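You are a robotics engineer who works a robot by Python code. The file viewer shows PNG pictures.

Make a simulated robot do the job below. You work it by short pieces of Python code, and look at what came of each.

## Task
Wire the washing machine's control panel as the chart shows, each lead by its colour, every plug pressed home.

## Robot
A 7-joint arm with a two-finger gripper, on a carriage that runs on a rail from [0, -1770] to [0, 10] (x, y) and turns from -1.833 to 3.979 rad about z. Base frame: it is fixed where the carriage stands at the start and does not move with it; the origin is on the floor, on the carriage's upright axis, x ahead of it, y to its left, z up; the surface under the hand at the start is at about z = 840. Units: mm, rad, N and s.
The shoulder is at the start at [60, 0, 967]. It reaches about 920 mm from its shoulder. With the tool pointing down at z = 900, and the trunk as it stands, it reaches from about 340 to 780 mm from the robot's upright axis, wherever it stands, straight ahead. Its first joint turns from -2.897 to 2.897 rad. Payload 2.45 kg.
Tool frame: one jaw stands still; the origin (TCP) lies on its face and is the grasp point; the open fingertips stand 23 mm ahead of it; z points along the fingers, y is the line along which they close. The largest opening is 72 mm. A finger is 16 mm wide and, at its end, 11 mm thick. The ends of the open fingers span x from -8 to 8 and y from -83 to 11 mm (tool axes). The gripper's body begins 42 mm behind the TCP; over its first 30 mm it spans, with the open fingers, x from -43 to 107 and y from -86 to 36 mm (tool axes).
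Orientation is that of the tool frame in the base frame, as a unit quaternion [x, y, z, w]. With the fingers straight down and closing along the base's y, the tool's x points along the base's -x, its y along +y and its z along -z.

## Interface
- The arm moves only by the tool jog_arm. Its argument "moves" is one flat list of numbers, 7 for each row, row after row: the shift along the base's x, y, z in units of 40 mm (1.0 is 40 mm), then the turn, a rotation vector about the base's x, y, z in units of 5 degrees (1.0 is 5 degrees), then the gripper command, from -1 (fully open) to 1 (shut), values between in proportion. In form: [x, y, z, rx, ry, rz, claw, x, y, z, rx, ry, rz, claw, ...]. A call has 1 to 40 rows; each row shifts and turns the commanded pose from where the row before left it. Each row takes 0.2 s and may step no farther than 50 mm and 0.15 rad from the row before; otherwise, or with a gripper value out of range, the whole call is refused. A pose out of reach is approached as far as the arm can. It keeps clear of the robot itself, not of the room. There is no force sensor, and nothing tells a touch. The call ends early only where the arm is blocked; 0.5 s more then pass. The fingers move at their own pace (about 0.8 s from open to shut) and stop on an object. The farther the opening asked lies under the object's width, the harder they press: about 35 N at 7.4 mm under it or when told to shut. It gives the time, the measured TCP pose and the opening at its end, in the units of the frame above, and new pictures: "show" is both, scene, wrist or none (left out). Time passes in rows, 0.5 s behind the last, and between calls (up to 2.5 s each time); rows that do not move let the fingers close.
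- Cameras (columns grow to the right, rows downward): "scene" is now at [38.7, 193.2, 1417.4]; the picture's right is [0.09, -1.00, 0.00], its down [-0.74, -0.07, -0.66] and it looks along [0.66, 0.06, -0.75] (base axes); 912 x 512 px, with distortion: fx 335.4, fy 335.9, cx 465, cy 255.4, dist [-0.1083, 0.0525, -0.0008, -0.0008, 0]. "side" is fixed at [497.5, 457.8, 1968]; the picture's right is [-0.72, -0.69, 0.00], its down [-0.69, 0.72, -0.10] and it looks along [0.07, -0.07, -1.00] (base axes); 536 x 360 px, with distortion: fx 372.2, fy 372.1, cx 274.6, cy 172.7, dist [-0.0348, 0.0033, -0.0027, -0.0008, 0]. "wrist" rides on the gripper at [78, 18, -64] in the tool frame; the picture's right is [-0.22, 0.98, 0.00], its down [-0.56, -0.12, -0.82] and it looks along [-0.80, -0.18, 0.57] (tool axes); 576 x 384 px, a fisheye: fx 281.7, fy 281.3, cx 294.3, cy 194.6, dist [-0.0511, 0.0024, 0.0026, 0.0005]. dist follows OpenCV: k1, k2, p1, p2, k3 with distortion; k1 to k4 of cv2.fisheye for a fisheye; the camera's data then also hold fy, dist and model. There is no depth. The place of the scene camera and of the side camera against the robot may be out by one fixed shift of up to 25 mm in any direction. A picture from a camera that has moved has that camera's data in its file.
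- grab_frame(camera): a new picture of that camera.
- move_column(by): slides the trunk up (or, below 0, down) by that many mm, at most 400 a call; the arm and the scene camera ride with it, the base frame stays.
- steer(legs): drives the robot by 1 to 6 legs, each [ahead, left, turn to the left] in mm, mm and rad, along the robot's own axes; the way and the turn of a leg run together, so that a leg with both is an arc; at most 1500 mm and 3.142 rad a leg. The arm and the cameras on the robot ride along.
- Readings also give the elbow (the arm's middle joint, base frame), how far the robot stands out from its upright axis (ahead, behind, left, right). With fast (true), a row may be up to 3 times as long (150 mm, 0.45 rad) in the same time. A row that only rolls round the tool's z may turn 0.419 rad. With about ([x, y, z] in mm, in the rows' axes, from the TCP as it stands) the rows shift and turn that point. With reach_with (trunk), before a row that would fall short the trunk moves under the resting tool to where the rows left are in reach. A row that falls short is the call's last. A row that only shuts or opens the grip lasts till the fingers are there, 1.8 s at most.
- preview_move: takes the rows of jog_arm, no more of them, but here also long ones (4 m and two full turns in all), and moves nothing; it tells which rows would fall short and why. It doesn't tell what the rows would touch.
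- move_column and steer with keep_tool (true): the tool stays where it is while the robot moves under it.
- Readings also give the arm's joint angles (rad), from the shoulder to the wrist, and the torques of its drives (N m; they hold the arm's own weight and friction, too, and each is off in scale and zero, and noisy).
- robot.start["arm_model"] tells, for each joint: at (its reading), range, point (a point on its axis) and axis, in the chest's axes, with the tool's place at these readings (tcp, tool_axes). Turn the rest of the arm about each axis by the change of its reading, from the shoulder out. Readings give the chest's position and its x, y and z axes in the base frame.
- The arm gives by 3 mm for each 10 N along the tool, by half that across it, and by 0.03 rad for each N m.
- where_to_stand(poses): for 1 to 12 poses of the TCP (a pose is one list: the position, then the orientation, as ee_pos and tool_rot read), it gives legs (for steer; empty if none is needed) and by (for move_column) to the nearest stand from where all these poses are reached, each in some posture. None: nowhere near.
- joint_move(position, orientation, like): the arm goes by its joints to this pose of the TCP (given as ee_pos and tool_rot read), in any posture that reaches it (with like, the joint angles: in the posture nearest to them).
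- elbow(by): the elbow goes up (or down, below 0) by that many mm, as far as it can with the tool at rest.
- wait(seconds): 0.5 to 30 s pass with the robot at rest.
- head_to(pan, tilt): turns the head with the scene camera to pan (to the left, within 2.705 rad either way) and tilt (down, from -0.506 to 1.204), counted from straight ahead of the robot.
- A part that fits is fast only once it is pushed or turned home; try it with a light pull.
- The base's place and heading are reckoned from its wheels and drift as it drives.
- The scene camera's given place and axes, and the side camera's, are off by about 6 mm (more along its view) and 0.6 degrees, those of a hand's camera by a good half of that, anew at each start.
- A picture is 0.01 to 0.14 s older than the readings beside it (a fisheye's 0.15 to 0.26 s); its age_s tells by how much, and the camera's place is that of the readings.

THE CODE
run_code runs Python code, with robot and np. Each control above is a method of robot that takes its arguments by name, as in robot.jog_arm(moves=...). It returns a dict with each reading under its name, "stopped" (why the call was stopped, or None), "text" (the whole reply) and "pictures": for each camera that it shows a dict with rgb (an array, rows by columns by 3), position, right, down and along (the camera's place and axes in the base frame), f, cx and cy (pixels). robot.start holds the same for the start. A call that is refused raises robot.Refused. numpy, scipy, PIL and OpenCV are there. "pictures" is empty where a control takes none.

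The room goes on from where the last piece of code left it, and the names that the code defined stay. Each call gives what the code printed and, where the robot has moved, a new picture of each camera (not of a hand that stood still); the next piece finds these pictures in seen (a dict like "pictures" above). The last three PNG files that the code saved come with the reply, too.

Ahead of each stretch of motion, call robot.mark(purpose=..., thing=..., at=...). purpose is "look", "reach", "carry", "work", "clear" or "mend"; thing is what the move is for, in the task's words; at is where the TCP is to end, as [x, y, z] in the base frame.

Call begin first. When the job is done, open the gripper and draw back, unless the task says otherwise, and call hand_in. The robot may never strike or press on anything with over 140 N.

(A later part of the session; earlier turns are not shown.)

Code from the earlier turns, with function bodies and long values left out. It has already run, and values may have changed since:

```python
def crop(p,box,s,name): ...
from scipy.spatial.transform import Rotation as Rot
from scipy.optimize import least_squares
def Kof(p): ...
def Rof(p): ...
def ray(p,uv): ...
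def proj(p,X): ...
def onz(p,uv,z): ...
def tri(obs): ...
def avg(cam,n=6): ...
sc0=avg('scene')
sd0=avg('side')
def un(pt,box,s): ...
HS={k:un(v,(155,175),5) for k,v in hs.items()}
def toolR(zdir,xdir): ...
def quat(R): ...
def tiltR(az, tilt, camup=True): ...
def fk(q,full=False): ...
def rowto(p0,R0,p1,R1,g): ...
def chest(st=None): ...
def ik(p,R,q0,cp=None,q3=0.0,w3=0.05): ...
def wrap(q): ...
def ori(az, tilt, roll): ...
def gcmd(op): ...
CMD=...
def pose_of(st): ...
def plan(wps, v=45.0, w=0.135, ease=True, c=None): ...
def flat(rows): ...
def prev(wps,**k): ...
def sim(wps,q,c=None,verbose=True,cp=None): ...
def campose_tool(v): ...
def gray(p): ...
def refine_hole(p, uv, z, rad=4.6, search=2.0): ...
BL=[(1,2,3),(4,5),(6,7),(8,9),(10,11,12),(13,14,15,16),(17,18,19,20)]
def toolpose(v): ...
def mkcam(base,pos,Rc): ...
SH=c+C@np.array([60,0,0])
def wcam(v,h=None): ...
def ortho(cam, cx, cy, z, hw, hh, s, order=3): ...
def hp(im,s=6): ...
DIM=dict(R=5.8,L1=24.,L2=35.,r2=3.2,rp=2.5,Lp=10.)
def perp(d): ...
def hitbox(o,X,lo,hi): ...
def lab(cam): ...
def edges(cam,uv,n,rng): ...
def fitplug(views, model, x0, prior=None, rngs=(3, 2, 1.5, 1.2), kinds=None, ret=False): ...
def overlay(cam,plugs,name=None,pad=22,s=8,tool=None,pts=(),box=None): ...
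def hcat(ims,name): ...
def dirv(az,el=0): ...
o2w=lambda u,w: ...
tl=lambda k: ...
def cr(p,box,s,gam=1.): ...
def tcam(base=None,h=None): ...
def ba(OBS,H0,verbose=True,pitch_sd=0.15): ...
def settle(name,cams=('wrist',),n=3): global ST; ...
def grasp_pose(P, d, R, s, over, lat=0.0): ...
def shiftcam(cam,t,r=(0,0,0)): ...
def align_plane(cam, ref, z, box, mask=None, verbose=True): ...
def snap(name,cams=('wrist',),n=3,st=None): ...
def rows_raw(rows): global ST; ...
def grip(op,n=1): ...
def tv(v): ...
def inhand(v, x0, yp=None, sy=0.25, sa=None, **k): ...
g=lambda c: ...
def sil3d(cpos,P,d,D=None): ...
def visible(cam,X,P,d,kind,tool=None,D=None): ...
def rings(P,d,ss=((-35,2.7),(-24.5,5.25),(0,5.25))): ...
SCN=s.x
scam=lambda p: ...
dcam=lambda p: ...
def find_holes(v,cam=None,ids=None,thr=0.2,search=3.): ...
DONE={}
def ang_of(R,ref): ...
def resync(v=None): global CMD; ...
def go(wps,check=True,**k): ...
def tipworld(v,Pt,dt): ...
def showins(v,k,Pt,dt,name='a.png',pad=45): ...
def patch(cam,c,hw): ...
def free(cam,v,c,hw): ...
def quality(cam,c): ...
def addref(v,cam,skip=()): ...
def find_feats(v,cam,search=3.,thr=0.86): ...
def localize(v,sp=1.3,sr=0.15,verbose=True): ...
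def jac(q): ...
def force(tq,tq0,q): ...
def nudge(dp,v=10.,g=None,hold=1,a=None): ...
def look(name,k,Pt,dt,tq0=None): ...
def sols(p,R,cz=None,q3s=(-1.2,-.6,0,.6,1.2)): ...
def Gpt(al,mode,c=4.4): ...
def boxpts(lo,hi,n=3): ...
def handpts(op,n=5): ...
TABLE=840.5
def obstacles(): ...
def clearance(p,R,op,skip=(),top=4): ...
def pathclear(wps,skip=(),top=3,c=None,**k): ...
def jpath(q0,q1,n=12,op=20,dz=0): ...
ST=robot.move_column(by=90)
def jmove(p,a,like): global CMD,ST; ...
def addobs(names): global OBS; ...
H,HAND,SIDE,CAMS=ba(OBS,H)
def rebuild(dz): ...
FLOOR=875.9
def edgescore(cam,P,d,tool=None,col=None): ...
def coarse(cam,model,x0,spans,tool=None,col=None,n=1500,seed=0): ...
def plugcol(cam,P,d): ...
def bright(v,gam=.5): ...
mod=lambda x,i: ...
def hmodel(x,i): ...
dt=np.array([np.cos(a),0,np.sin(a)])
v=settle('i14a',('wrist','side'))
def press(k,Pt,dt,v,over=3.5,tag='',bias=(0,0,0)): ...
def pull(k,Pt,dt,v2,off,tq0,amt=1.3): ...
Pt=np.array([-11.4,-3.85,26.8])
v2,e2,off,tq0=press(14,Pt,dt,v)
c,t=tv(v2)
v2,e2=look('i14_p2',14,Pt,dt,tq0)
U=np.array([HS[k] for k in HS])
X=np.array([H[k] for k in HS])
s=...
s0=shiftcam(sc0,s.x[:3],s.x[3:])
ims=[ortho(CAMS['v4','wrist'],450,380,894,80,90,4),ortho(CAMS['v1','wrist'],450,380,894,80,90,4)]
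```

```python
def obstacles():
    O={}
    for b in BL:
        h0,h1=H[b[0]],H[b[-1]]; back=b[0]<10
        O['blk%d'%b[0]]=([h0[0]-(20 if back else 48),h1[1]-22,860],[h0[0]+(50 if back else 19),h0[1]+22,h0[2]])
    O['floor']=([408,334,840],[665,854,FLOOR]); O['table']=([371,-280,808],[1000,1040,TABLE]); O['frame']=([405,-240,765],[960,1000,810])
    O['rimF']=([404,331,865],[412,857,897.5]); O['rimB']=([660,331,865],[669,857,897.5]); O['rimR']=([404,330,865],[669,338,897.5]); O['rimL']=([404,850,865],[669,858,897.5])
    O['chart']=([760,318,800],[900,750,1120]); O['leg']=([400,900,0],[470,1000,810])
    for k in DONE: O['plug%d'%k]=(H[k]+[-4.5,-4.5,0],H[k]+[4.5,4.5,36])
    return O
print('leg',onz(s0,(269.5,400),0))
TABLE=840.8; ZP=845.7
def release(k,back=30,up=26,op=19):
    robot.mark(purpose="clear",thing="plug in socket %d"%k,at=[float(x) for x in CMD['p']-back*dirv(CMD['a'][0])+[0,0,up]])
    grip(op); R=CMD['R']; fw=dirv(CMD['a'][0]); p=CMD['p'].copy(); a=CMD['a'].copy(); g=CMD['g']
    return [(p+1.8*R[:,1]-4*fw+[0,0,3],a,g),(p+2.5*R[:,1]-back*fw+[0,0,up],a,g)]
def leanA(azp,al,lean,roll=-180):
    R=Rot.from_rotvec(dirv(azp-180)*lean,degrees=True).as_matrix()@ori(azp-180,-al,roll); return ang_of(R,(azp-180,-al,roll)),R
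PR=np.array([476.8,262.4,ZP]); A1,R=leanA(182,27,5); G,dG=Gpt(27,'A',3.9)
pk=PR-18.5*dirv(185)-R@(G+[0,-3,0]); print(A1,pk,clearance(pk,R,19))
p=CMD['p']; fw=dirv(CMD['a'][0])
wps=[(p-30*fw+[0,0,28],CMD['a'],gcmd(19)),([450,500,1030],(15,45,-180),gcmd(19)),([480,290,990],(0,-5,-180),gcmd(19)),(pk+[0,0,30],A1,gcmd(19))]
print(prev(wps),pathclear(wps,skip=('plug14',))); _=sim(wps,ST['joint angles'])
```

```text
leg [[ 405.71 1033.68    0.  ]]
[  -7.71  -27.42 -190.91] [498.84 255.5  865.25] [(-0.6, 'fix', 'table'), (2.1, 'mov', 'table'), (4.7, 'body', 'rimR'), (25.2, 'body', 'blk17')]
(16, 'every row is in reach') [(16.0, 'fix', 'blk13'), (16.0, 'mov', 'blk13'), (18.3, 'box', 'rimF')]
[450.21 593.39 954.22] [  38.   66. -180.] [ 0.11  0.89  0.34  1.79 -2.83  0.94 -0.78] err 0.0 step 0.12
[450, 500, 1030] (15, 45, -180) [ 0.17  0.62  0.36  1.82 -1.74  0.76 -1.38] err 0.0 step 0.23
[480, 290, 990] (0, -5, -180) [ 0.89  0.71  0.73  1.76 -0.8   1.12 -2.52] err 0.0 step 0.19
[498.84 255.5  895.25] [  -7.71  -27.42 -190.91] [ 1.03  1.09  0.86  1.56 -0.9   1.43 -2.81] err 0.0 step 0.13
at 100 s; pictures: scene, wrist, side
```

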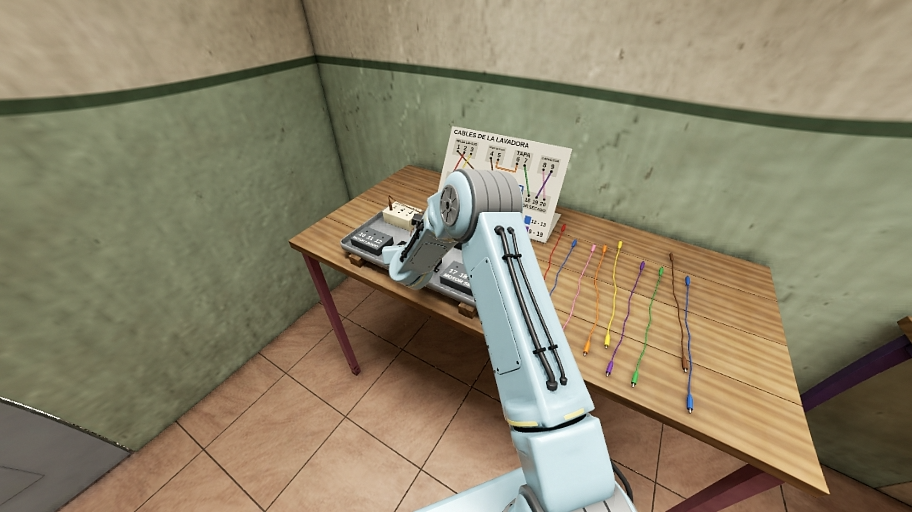

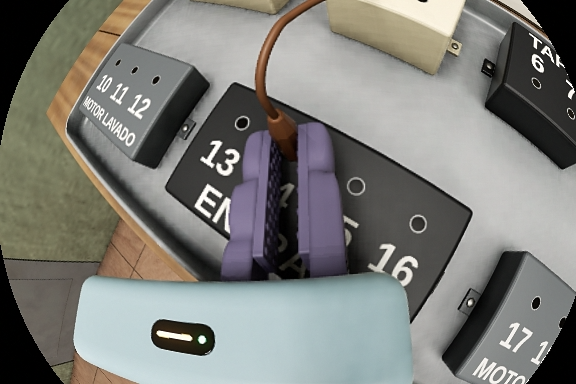

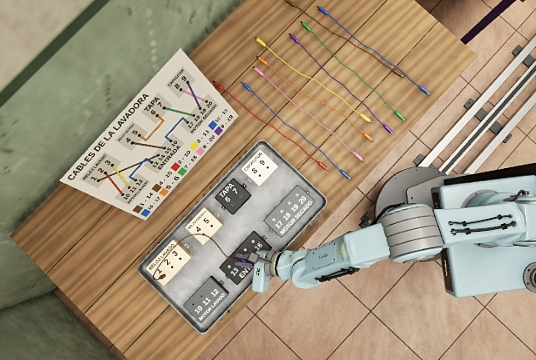

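```python
nudge(np.array([0,0,-0.8]),v=4,hold=0)
w0=release(14)
robot.mark(purpose="reach",thing="red lead, near plug",at=[float(x) for x in pk])
go(w0+wps[1:],v=42); v=settle('g3a',('wrist','side')); localize(v)
def fit_lying(v,P0,az0,z,spans=(5,5,10),name='a.png',sz=0.5,n=1200,extra=()):
    cam=v['cam']; tlv=(*v['loc'],v['op']); mod=lambda x,i:(np.r_[x[:2],z],dirv(x[2]),DIM)
    x,s=coarse(cam,mod,[P0[0],P0[1],az0],spans,tlv,n=n)
    mod2=lambda x,i:(np.r_[x[:2],x[3]],dirv(x[2]),DIM)
    x,sg,e=fitplug([(cam,tlv)]+list(extra),mod2,[*x,z],prior=lambda x:[(x[3]-z)/sz],rngs=(1.5,1.2,1)); print('plug',x,sg,'rms %.2f score %.1f'%(e,s))
    im=overlay(cam,[mod2(x,0)[:2]],name,pad=14,tool=tlv,s=6); return np.r_[x[:2],x[3]],x[2],im
P,azp,im=fit_lying(v,PR,185,ZP,name=None)
hcat([im,ortho(dcam(v['pics']['side']),540,690,900,150,110,3)],'a.png')
```

```text
opening 18.7 None
t 104.2 n 17 pos [499.2 252.9 896.4] err [ 0.36 -2.6   1.15] rot err [-0.04  0.12 -0.  ] op 18.7 q [ 0.95  1.01  0.69  1.56 -0.73  1.37 -2.92] chestz 1056.5
feats 0 holes [] rms 0.00 true [499.7  253.45 896.62] +- [1.3 1.3 1.3] true-cmd [ 0.86 -2.05  1.38] [-0.17  0.03  0.  ] true-read [ 0.6   0.45 -0.28]
plug [475.92 261.9  185.19 845.5 ] [0.63 0.13 0.21 0.34] rms 0.31 score 14.9
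at 105 s; pictures: scene, wrist, side, a.png
```

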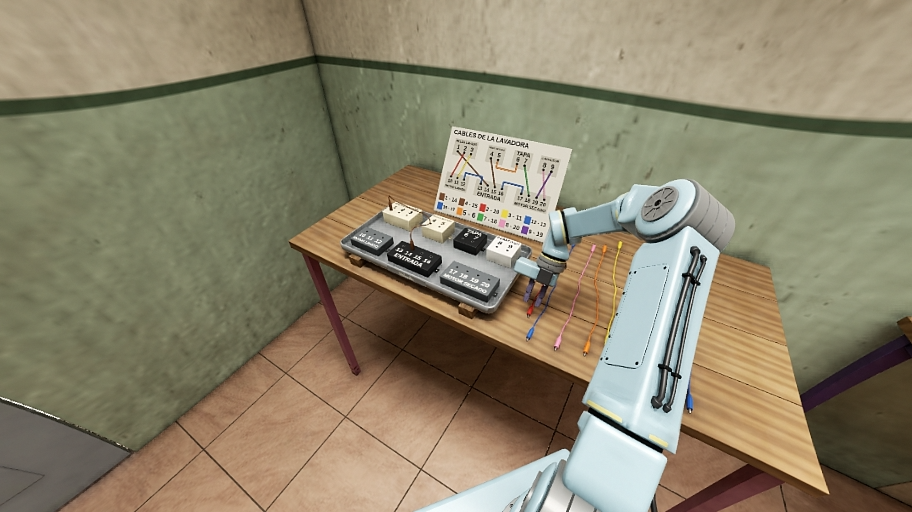

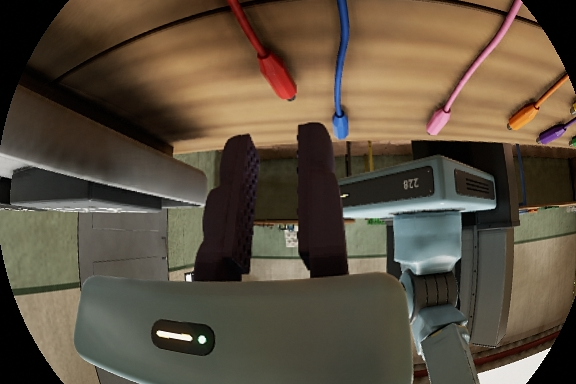

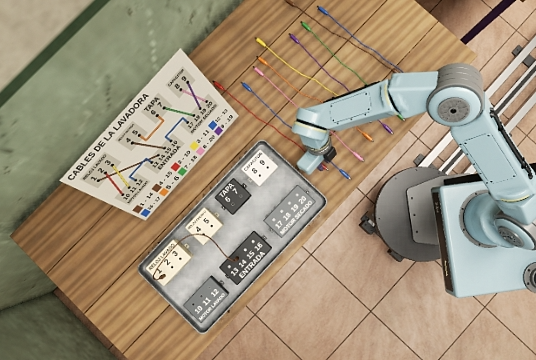

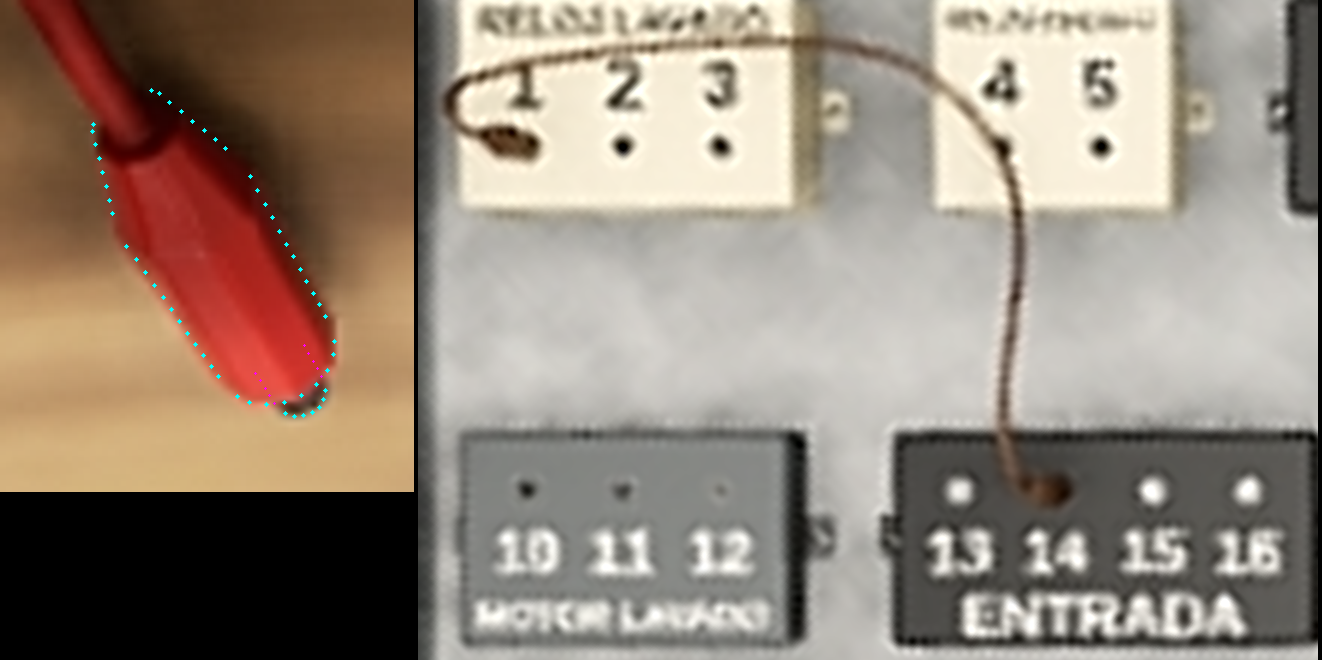

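```python
OFF=v['loc'][0]-CMD['p']+[0.2,0.5,-0.35]
R=ori(*A1); G,dG=Gpt(27,'A',3.5); pk=PR-18.5*dirv(185.2)-R@(G+[0,-3.2,0]); print(pk,clearance(pk,R,19))
go([(pk+[0,0,8]-OFF,A1,gcmd(19)),(pk-OFF,A1,gcmd(19))],v=12,hold=1); grip(0)
v=settle('g3b',n=4)
def hand_fit(v,Pt0,ang,gam=1.,g=None,sg_=0.7,sa=1.,spans=(3,3,1,.3),name=None,yp=-3.85):
    c=bright(v,gam); t=tv(v)[1]; gv=np.array([np.sin(np.radians(ang)),-np.cos(np.radians(ang))])*(1 if ang>90 else -1)
    x,s=coarse(c,hmodel,[Pt0[0],Pt0[2],ang,yp],spans,t,n=500)
    pr=lambda x:np.array([(x[3]-yp)/.3,(x[2]-ang)/sa]+([(x[:2]@gv-g)/sg_] if g is not None else []))
    x,sg,e=fitplug([(c,t)],hmodel,x,prior=pr,rngs=(2,1.5,1)); P,d,_=hmodel(x,0)
    print('in hand',x,sg,'rms %.2f'%e,'g %.2f'%(x[:2]@gv),'shoulder beyond pad %.1f'%(P@d-max(np.array([8,0,23])@d,np.array([-8,0,23])@d)))
    return P,d,overlay(c,[(P,d)],name,tool=t,pad=12,s=7)
Pt0=G+18.5*dG; print(Pt0,'g',G[0]*np.sin(np.radians(27))+G[2]*np.cos(np.radians(27)))
Pt,dt,_=hand_fit(v,Pt0,153,gam=.55,name='a.png')
```

```text
[498.85 255.33 865.63] [(-0.2, 'fix', 'table'), (2.5, 'mov', 'table'), (5.0, 'body', 'rimR'), (25.5, 'body', 'blk17')]
t 105.9 n 5 pos [497.3 255.1 865.5] err [-0.49 -1.77  0.9 ] rot err [-0.15  0.01  0.02] op 18.7 q [ 0.94  1.06  0.67  1.56 -0.73  1.31 -2.89] chestz 1056.5
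opening 8.9 None
[-10.07  -3.9   28.28] g 20.625074054248834
in hand [ -8.51  26.86 151.61  -3.85] [0.69 0.66 0.46 0.23] rms 0.38 g 20.07 shoulder beyond pad 2.3
at 107 s; pictures: scene, wrist, side, a.png
```

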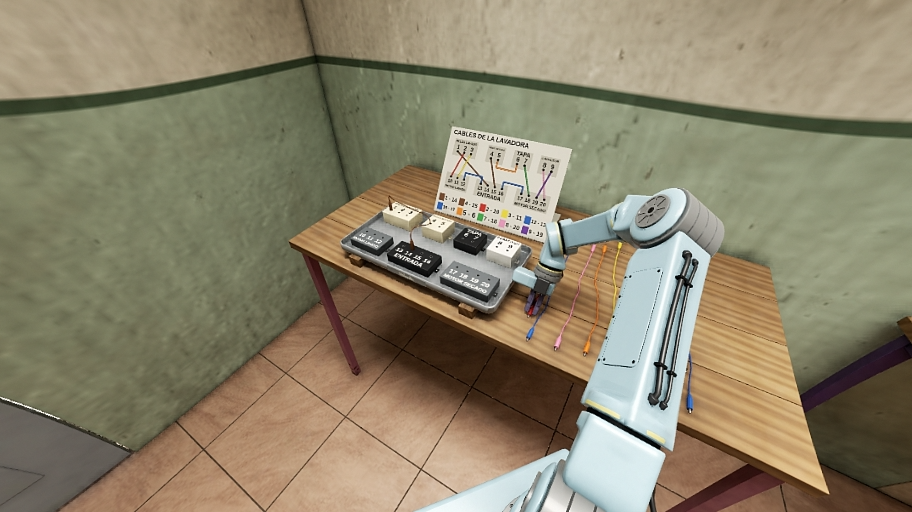

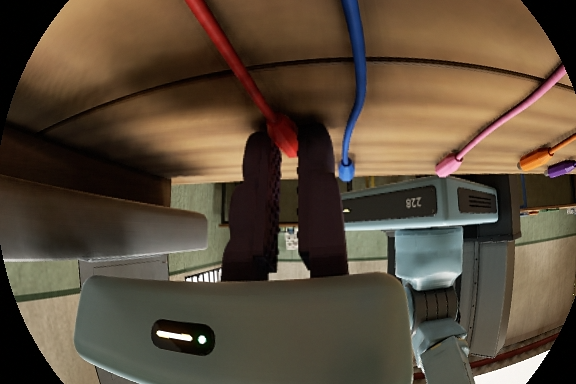

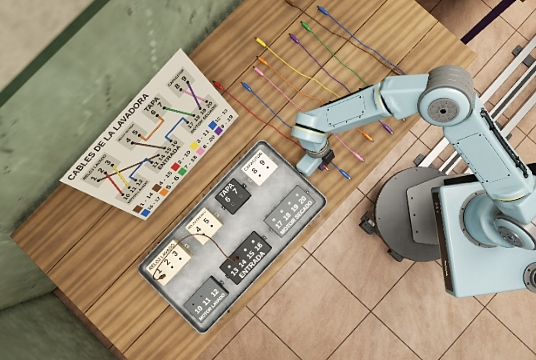

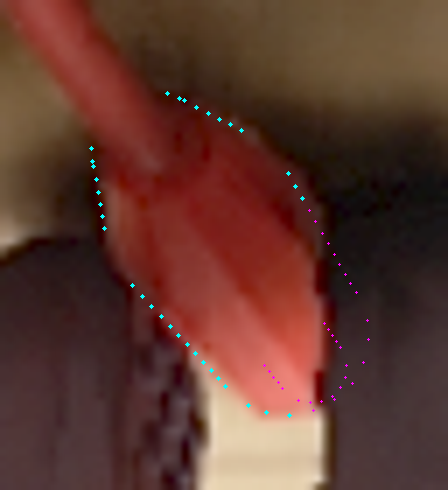

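```python
a=np.radians(152.6); dt=np.array([np.cos(a),0,np.sin(a)]); Pt=np.array([-9.0,-3.85,27.3])
OFF=np.array([0,0.2,0.])
AI=(56,62.6,-180); RI=ori(*AI); home=H[10]-RI@Pt; print(home,RI@dt,clearance(home,RI,9),np.linalg.norm((home-181.6*RI[:,2]-SH)[:2]))
wps=[([485,252,925],(-4,-15,-186),1),([410,262,1070],(0,20,-180),1),([322,278,1215],(12,42,-180),1),([305,450,1185],(32,50,-180),1),([312,690,1070],(50,58,-180),1),([345,760,1020],(56,61,-180),1),([430,775,975],AI,1),(home+[0,0,24]-OFF,AI,1)]
print(prev(wps,v=36),pathclear(wps,v=36)); _=sim(wps,ST['joint angles'])
```

```text
[478.47 784.04 923.18] [-0.  0. -1.] [(2.9, 'fix', 'blk10'), (2.9, 'mov', 'blk10'), (5.0, 'box', 'blk10'), (16.7, 'box', 'rimF')] 691.588053791364
(32, 'every row is in reach') [(9.3, 'fix', 'table'), (10.8, 'mov', 'table'), (14.0, 'body', 'rimR')]
[485, 252, 925] (-4, -15, -186) [ 0.95  0.86  0.7   1.74 -0.77  1.14 -2.69] err 0.0 step 0.11
[410, 262, 1070] (0, 20, -180) [ 0.83  0.24  0.64  2.17 -0.84  0.69 -2.14] err 0.0 step 0.12
[322, 278, 1215] (12, 42, -180) [ 0.69 -0.26  0.55  2.25 -0.63  0.61 -2.4 ] err 0.0 step 0.13
[305, 450, 1185] (32, 50, -180) [ 0.54  0.11  0.87  2.11 -1.48  0.65 -1.66] err 0.0 step 0.27
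[312, 690, 1070] (50, 58, -180) [ 0.05  0.76  0.66  1.64 -2.18  0.78 -1.44] err 0.0 step 0.17
[345, 760, 1020] (56, 61, -180) [-0.01  0.97  0.61  1.36 -2.3   0.64 -1.44] err 0.0 step 0.10
[430, 775, 975] (56, 62.6, -180) [ 0.03  1.14  0.57  1.12 -2.31  0.47 -1.44] err 0.0 step 0.09
[478.47 783.84 947.18] (56, 62.6, -180) [ 0.02  1.26  0.5   0.89 -2.11  0.32 -1.59] err 0.0 step 0.13
at 107 s; pictures: scene, wrist, side
```

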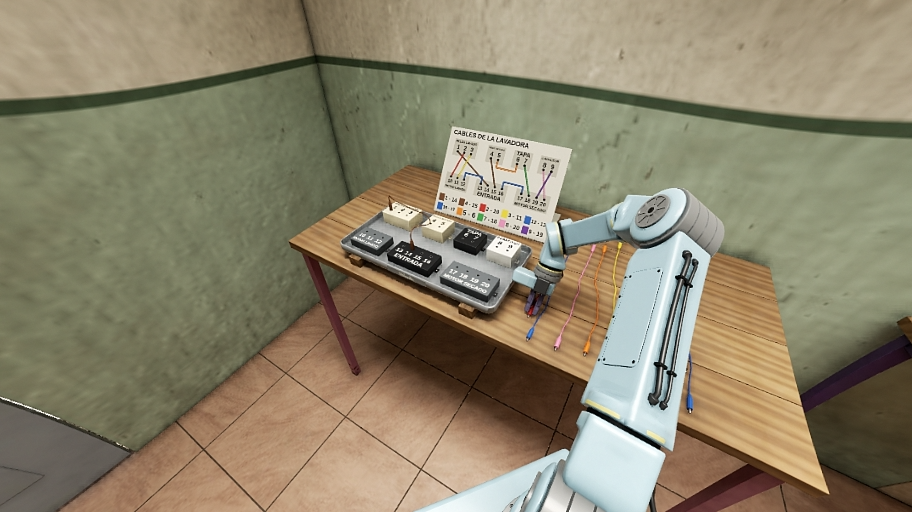

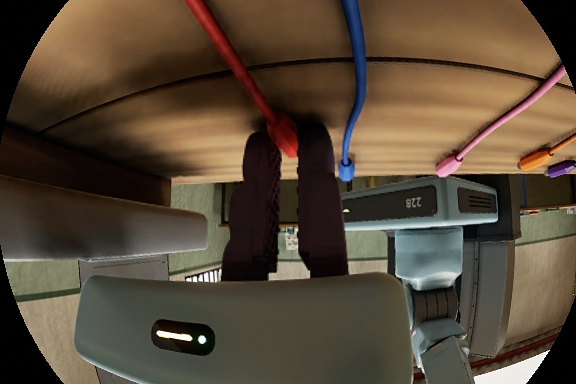

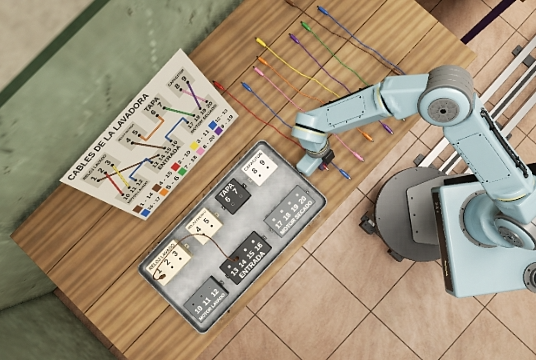

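```python
robot.mark(purpose="carry",thing="red lead to socket 10",at=[float(x) for x in home])
go(wps,v=32); v=settle('i10a',('wrist','side','scene'),n=2); localize(v)
Pt2,dt2,im=hand_fit(v,Pt,152.6,spans=(1.5,1.5,1,.2))
tip,dw=tipworld(v,Pt,dt); print('tip-hole',tip-H[10],dw)
hcat([im,showins(v,10,Pt,dt,None,pad=20),cr(v['pics']['scene'],(300,170,440,330),4)],'a.png')
```

```text
t 115.0 n 36 pos [478.6 782.8 945.9] err [ 0.13 -1.04 -1.28] rot err [ 0.01 -0.28 -0.24] op 8.9 q [ 0.13  1.34  0.84  0.9  -2.25  0.49 -1.85] chestz 1056.4
feats 6 holes [2, 3, 13] rms 0.03 true [478.68 784.54 947.18] +- [0.22 0.22 0.31] true-cmd [0.21 0.69 0.01] [-0.03 -0.19 -0.19] true-read [0.28 1.54 1.28]
in hand [ -9.22  26.07 154.92  -3.53] [0.76 0.76 0.54 0.26] rms 0.32 g 18.90 shoulder beyond pad 2.4
tip-hole [ 0.37  0.45 14.12] [ 0. -0. -1.]
at 116 s; pictures: scene, wrist, side, a.png
```

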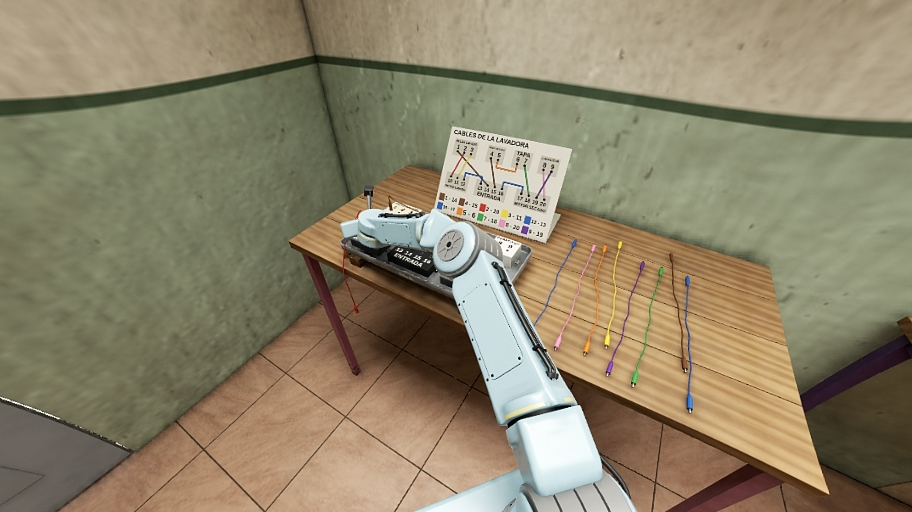

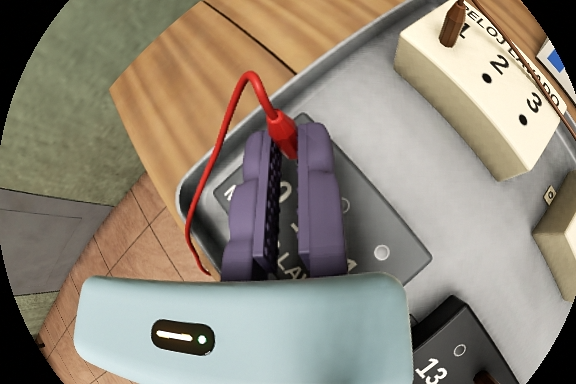

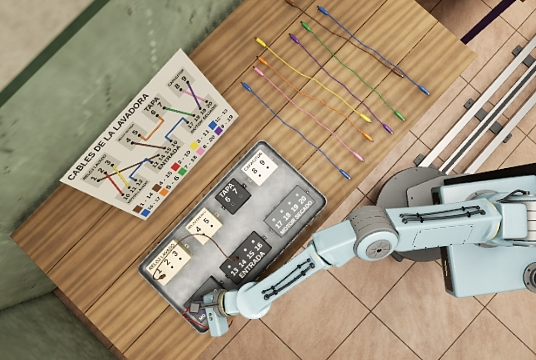

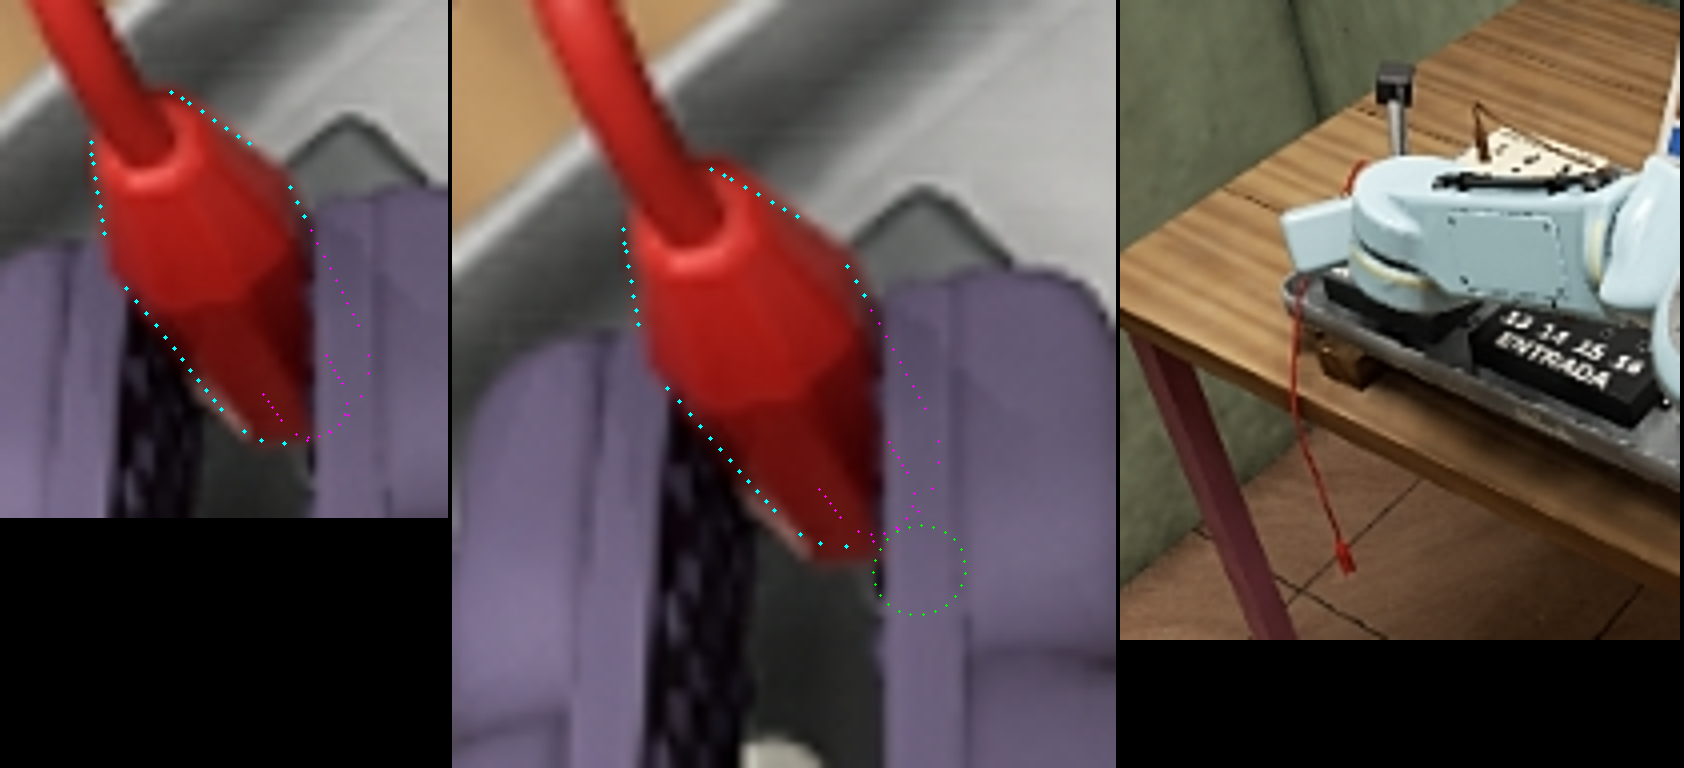

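```python
Pt,dt,im=hand_fit(v,Pt2,154.5,sa=3,spans=(1,1,1,.2))
def press(k,Pt,dt,v,over=9.,tag='',bias=(0,0,0),level=True,speed=5.):
    p,R=v['loc']; off=p-CMD['p']; dR=R@CMD['R'].T; tq0=v['tq']; dw=R@dt
    ax=np.cross(dw,[0,0,-1.]); Rn=Rot.from_rotvec(ax).as_matrix()@R if level else R
    a=ang_of(dR.T@Rn,CMD['a']); p0=H[k]+np.array(bias)-Rn@(Pt+DIM['Lp']*dt)-off; h=CMD['p'][2]-p0[2]
    robot.mark(purpose="work",thing="press the plug home in socket %d"%k,at=[float(x) for x in p0+off-[0,0,10]])
    wps=[(p0+[0,0,min(5,h*.5)],a,1),(p0+[0,0,-2],a,1),(p0+[0,0,-10-over],a,1)]
    go(wps,v=speed,hold=1,quiet=True); v2,e2=look('i%d_p%s'%(k,tag),k,Pt,dt,tq0); print('   lag',v2['loc'][0]-CMD['p']-off)
    return v2,e2,off,tq0
v2,e2,off,tq0=press(10,Pt,dt,v,over=8)
_,_,im2=hand_fit(v2,Pt,np.degrees(np.arctan2(dt[2],dt[0])),sa=3,spans=(1,1,1,.2))
if e2[2]<-9: v3,e3=pull(10,Pt,dt,v2,off,tq0,amt=1.5)
hcat([im,im2],'a.png')
```

```text
in hand [-10.03  26.6  155.69  -3.78] [0.62 0.6  0.42 0.21] rms 0.26 g 19.70 shoulder beyond pad 3.3
i10_p nf 5 tip-hole [ 0.06 -0.13 -9.9 ] axis [0.   0.23] true-cmd [0.28 0.43 8.03] F [ 2.64  5.37 11.  ] [  1.34 -21.71   2.99  -2.04] op 8.9
   lag [ 0.07 -0.26  8.02]
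in hand [-10.88  26.96 156.61  -3.99] [0.71 0.73 0.51 0.25] rms 0.31 g 20.10 shoulder beyond pad 4.2
i10_q nf 6 tip-hole [ 0.08  0.   -9.85] axis [-0.31 -0.2 ] true-cmd [ 0.38  1.06 -1.26] F [ 1.3   1.36 -6.95] [  0.49 -36.88   7.7   -7.77] op 8.9
   lag [ 0.17  0.37 -1.27]
at 120 s; pictures: scene, wrist, side, a.png
```

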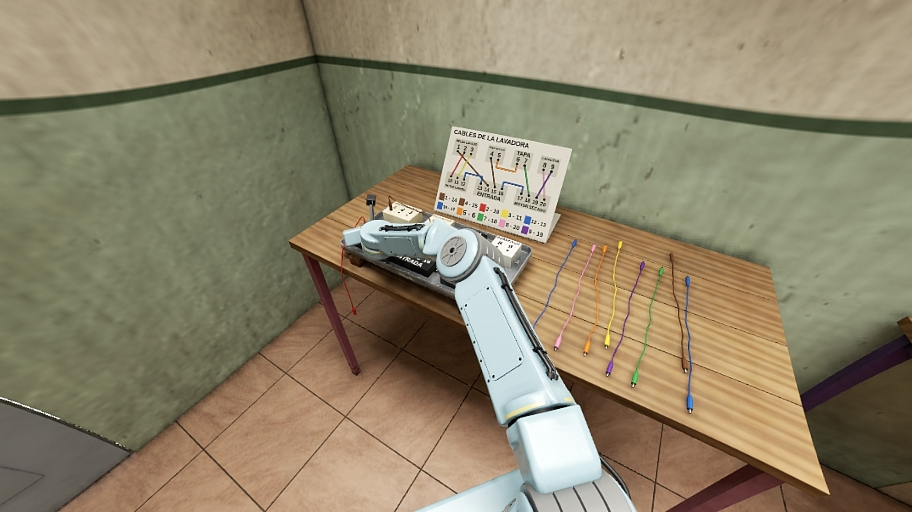

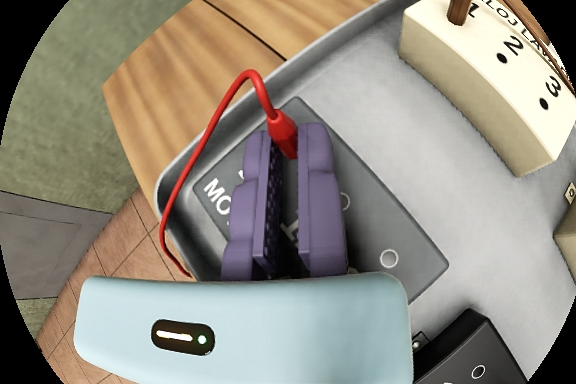

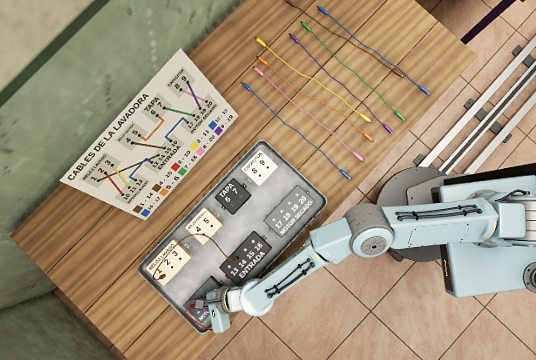

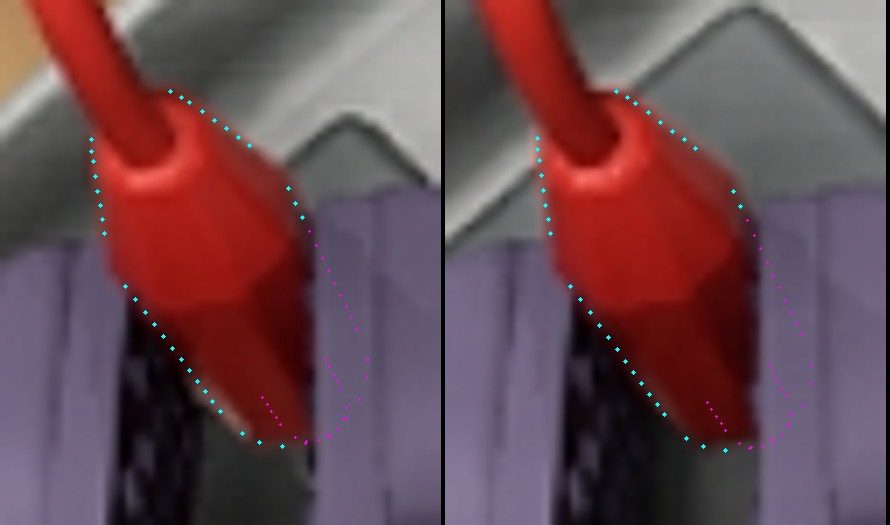

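```python
DONE[10]='red'
nudge(np.array([0,0,-1.2]),v=4,hold=0)
w0=release(10)
robot.mark(purpose="reach",thing="red lead, hanging plug",at=[350,800,660])
wps=w0+[([345,722,965],(50,58,-180),gcmd(30)),([285,725,880],(42,56,-180),gcmd(40))]
print(pathclear(wps,skip=('plug10',)))
go(wps,v=40); v=settle('h1a',('wrist','scene'),n=1); localize(v)
L=[g('scene') for i in range(4)]; Lw=[g('wrist') for i in range(4)]
hcat([cr(p,(330,260,380,330),5) for p in L],'a.png')
hcat([cr(p,(230,20,370,200),2.5) for p in Lw],'b.png')
```

```text
opening 18.8 None
[(9.2, 'box', 'blk10'), (11.3, 'fix', 'blk10'), (11.4, 'mov', 'blk10')]
t 124.7 n 8 pos [285.8 723.7 880. ] err [ 0.8 -1.3  0. ] rot err [ 0.04 -0.14  0.22] op 39.2 q [-0.01  1.22  0.8   1.5  -2.59  1.21 -1.41] chestz 1056.7
feats 0 holes [] rms 0.00 true [285.6  724.73 880.77] +- [1.3 1.3 1.3] true-cmd [ 0.6  -0.27  0.77] [-0.01 -0.11  0.21] true-read [-0.2   1.03  0.77]
at 125 s; pictures: scene, wrist, side, a.png, b.png
```

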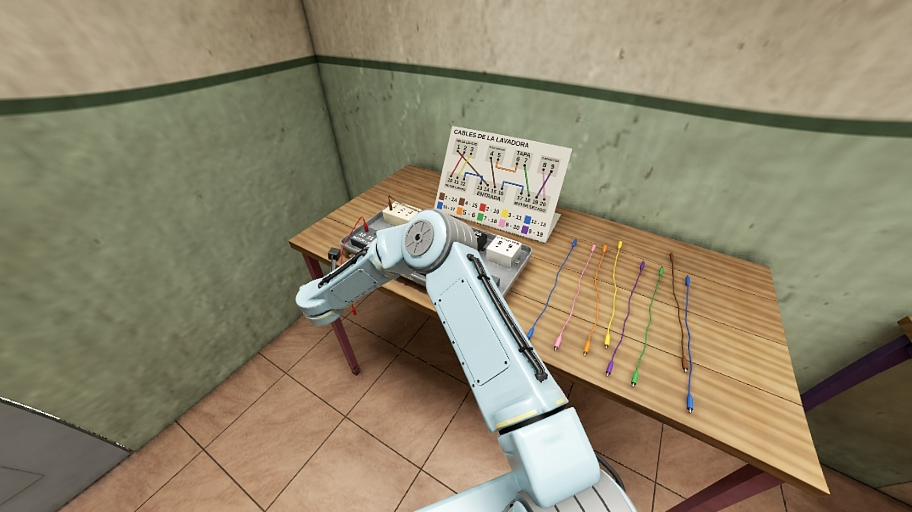

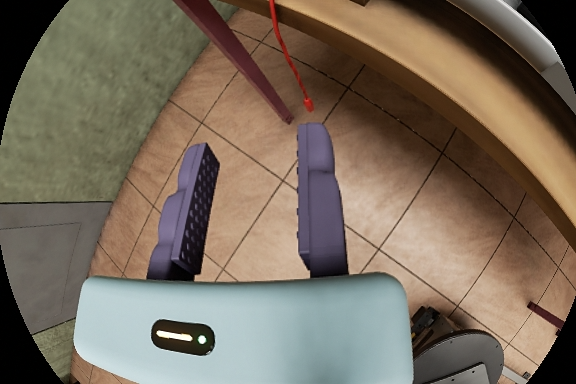

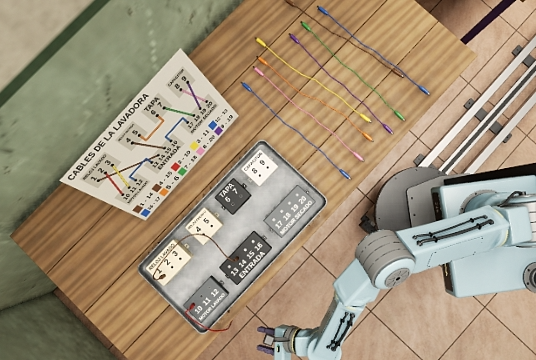

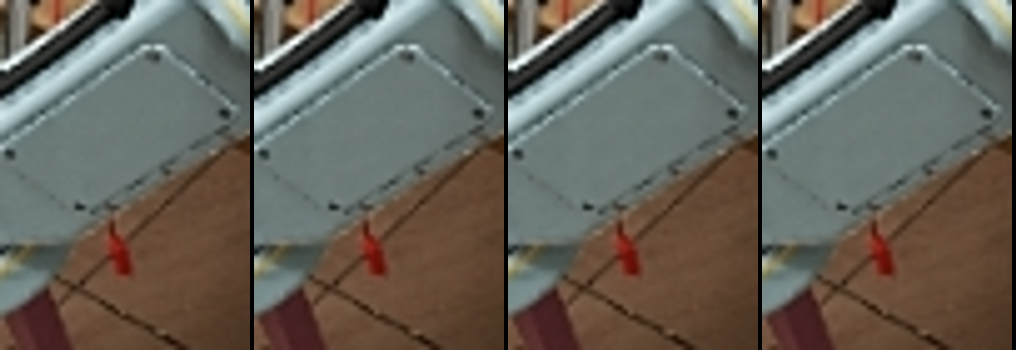

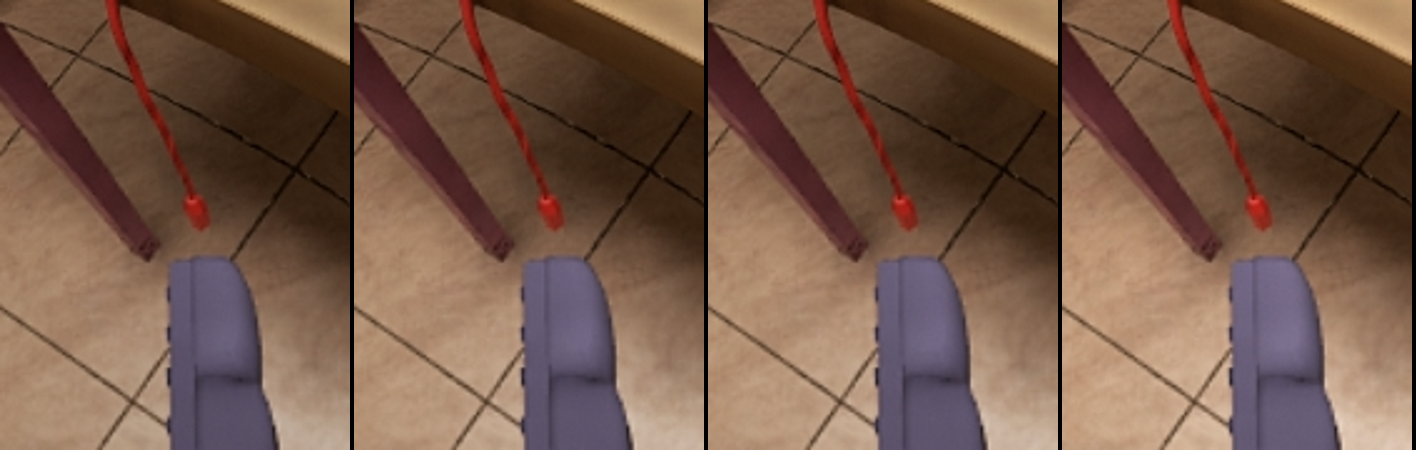

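```python
sc=scam(avg('scene',4)); cam=v['cam']
X,e=tri([(sc,un((120,256),(330,260),5)),(cam,un((198,213),(230,20),2.5))]); print(X,e)
def vmodel(x,i): d=np.array([x[3],x[4],-1.]); return x[:3],d/np.linalg.norm(d),DIM
x,sg,e=fitplug([(cam,(*v['loc'],v['op'])),(sc,None)],vmodel,[*(X+[0,0,-16]),0,0],prior=lambda x:x[3:]/.1,rngs=(2,1.5,1,1),kinds=['side','taper','rim','rear']); print(x,sg,e)
hcat([overlay(c,[vmodel(x,0)[:2]],pad=10,s=12) for c in(cam,sc)],'a.png'); XHG=x
G,dG=Gpt(27,'A',6.5); AH=(38,63,-180); R=ori(*AH); pk=x[:3]+[0,0,19]-R@G; print(pk,clearance(pk,R,30))
pre=pk-45*dirv(38)+[0,0,8]
wps=[([275,735,780],(40,60,-180),gcmd(32)),(pre,AH,gcmd(30)),(pk,AH,gcmd(30))]
print(prev(wps),pathclear(wps)); _=sim(wps,ST['joint angles']); print('trunk lower'); _=sim(wps,ST['joint angles'],cp=chest()[0]-[0,0,120])
```

```text
[358.73 805.77 654.11] [0.4147217813604719, 0.4147217813606199]
[359.26 807.48 638.93   0.     0.  ] [0.3  0.42 1.08 0.01 0.01] 0.21572322059862425
[347.78 793.55 661.24] [(26.7, 'cam', 'table'), (45.6, 'arm', 'table'), (45.9, 'cam', 'frame'), (63.1, 'arm', 'frame')]
(8, 'every row is in reach') [(26.7, 'cam', 'table'), (45.6, 'arm', 'table'), (45.9, 'cam', 'frame')]
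[275, 735, 780] (40, 60, -180) [-0.19  1.37  0.55  1.35 -2.67  1.18 -1.14] err 0.0 step 0.11
[312.31 765.85 669.24] (38, 63, -180) [-0.28  1.7   0.48  0.83 -2.64  1.   -1.13] err 0.0 step 0.19
[347.78 793.55 661.24] (38, 63, -180) [-0.36  1.93  0.57  0.22 -2.31  0.72 -1.48] err 0.7 step 0.42
trunk lower
[275, 735, 780] (40, 60, -180) [-0.07  1.19  0.76  1.47 -2.6   1.27 -1.37] err 0.0 step 0.17
[312.31 765.85 669.24] (38, 63, -180) [-0.17  1.44  0.61  1.15 -2.66  1.15 -1.25] err 0.0 step 0.12
[347.78 793.55 661.24] (38, 63, -180) [-0.18  1.54  0.63  0.89 -2.57  1.   -1.36] err 0.0 step 0.14
at 125 s; pictures: scene, wrist, side, a.png
```

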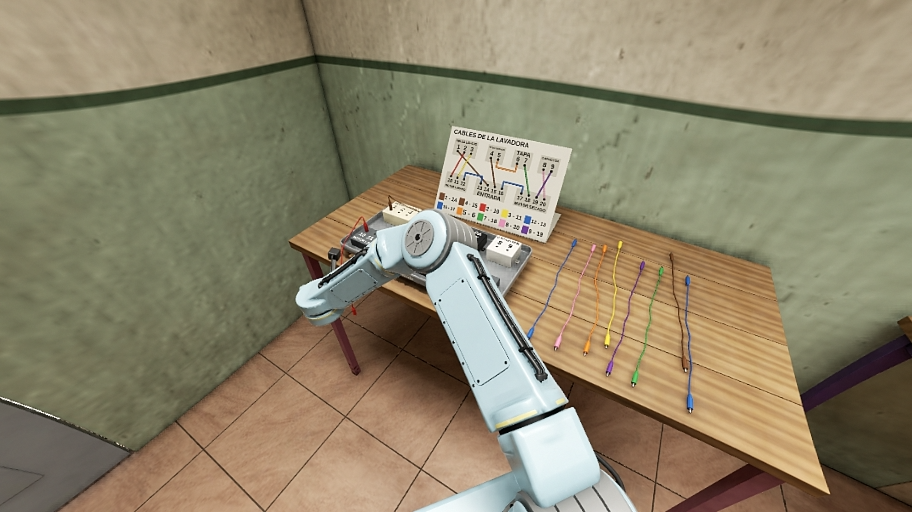

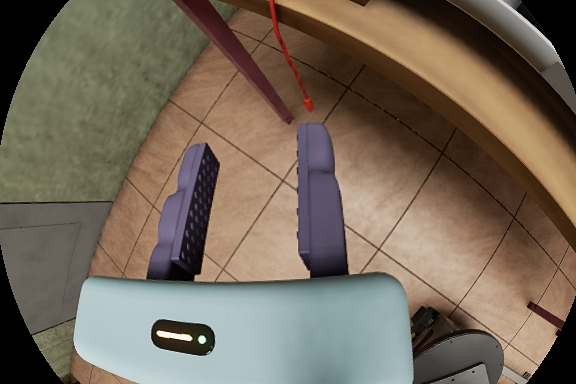

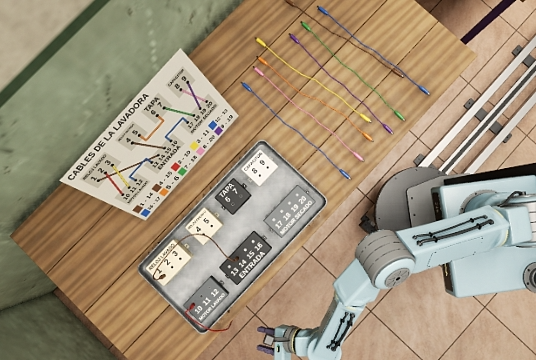

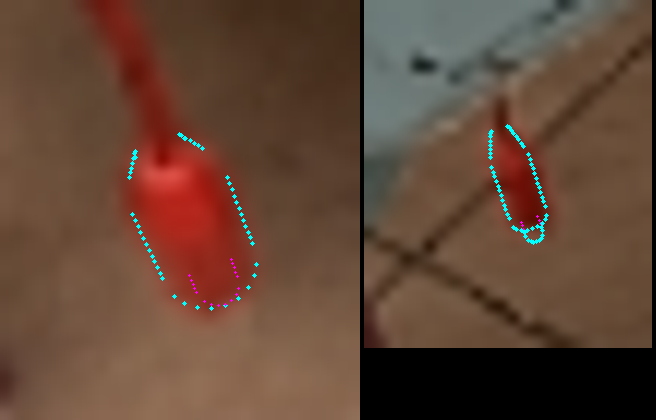

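```python
def column(by):
    global ST
    z0=ST['chest position'][2]; ST=robot.move_column(by=by); CMD['p']=CMD['p']+[0,0,by]; print('column',ST['chest position'],ST['ee_pos'],ST['stopped'])
column(-72)
G,dG=Gpt(26,'A',6.5); AH=(38,64,-180); R=ori(*AH); pk=XHG[:3]+[0,0,19.5]-R@(G+[0,-4,0])
pre=pk-32*dirv(38)
go([([292,745,720],(40,61,-180),gcmd(30)),(pre,AH,gcmd(26))],v=36); v=settle('h1b',('wrist','scene'),n=3); localize(v)
def fit_hanging(v,P0,others=(),name='a.png',spans=(5,5,6,.03,.03),n=1200):
    cam=v['cam']; tlv=(*v['loc'],v['op'])
    x,s=coarse(cam,vmodel,[*P0[:3],0,0],spans,tlv,n=n)
    x,sg,e=fitplug([(cam,tlv)],vmodel,x,prior=lambda x:np.r_[x[3:]/.05,(x[:3]-P0[:3])/3],rngs=(2,1.5,1,1)); print('hanging',x,sg,'rms %.2f score %.1f'%(e,s))
    im=overlay(cam,[vmodel(x,0)[:2]],name,pad=14,tool=tlv,s=8); return x,im
x,_=fit_hanging(v,XHG)
```

```text
column [0.4, 8.2, 982.8] [284.5, 724.0, 809.5] None
t 128.3 n 6 pos [324.6 769.8 662.6] err [-0.38 -0.87  1.28] rot err [-0.14  0.07  0.07] op 26.5 q [-0.28  1.53  0.38  0.99 -2.55  0.99 -1.08] chestz 985.9
feats 0 holes [] rms 0.00 true [324.72 770.04 662.76] +- [1.3 1.3 1.3] true-cmd [-0.26 -0.62  1.44] [-0.21  0.1  -0.  ] true-read [-0.28  0.34 -0.04]
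hanging [358.06 808.29 638.8    0.01   0.02] [0.22 0.33 0.71 0.01 0.01] rms 0.22 score 15.0
at 129 s; pictures: scene, wrist, side, a.png
```

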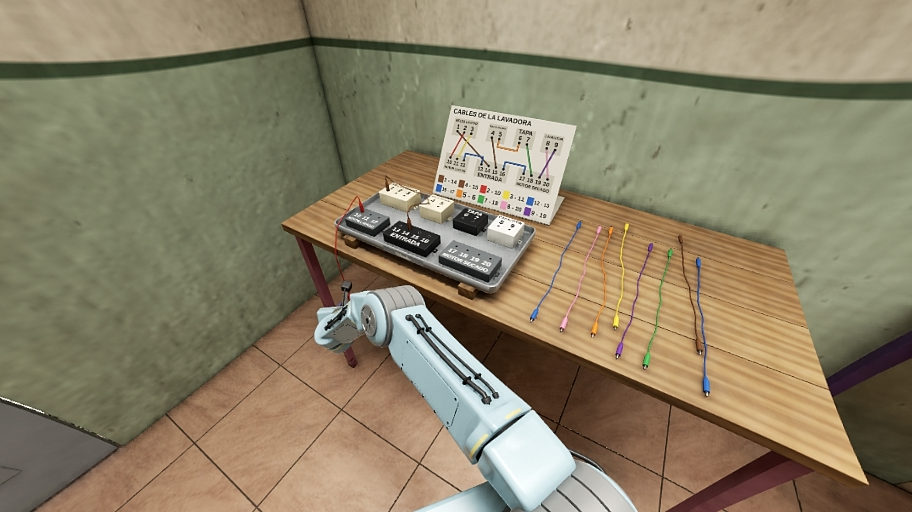

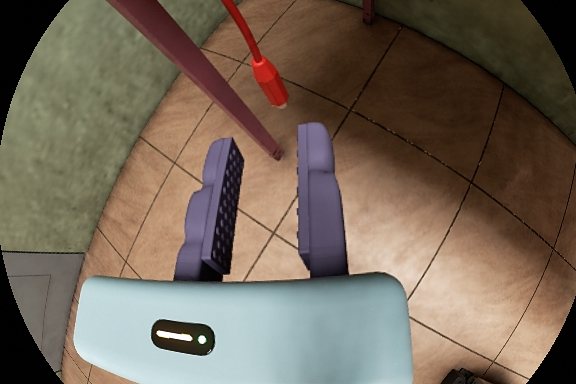

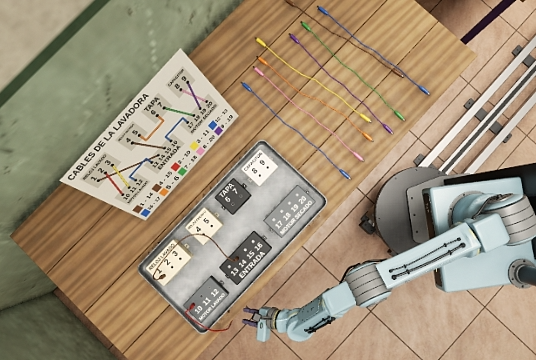

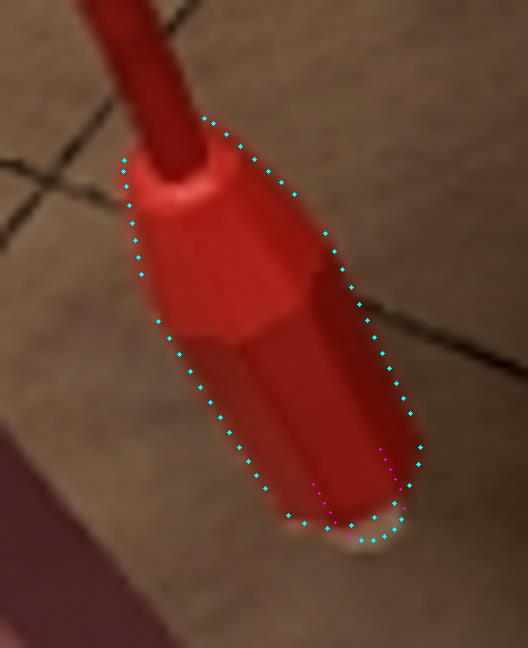

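```python
OFF=v['loc'][0]-CMD['p']; P,d,_=vmodel(x,0); R=ori(*AH)
pk=P-19.5*d-R@(G+[0,-3.0,0])
go([(pk-6*dirv(38)-OFF,AH,gcmd(20)),(pk-OFF,AH,gcmd(18))],v=14,hold=1); grip(0)
v=settle('h1c',n=4)
Pt0=G+19.5*dG; print(Pt0)
Pt,dt,_=hand_fit(v,Pt0,154,sa=3,spans=(3,3,4,.4),name='a.png')
```

```text
t 130.5 n 5 pos [348.8 790.8 659.6] err [ 0.4  -1.48 -0.15] rot err [-0.11 -0.29 -0.02] op 17.4 q [-0.28  1.62  0.4   0.76 -2.45  0.88 -1.2 ] chestz 985.9
opening 9.3 None
[-12.38  -3.9   25.71]
in hand [-12.05  23.14 155.91  -3.83] [0.68 0.64 0.53 0.23] rms 0.28 g 15.52 shoulder beyond pad 3.8
at 132 s; pictures: scene, wrist, side, a.png
```

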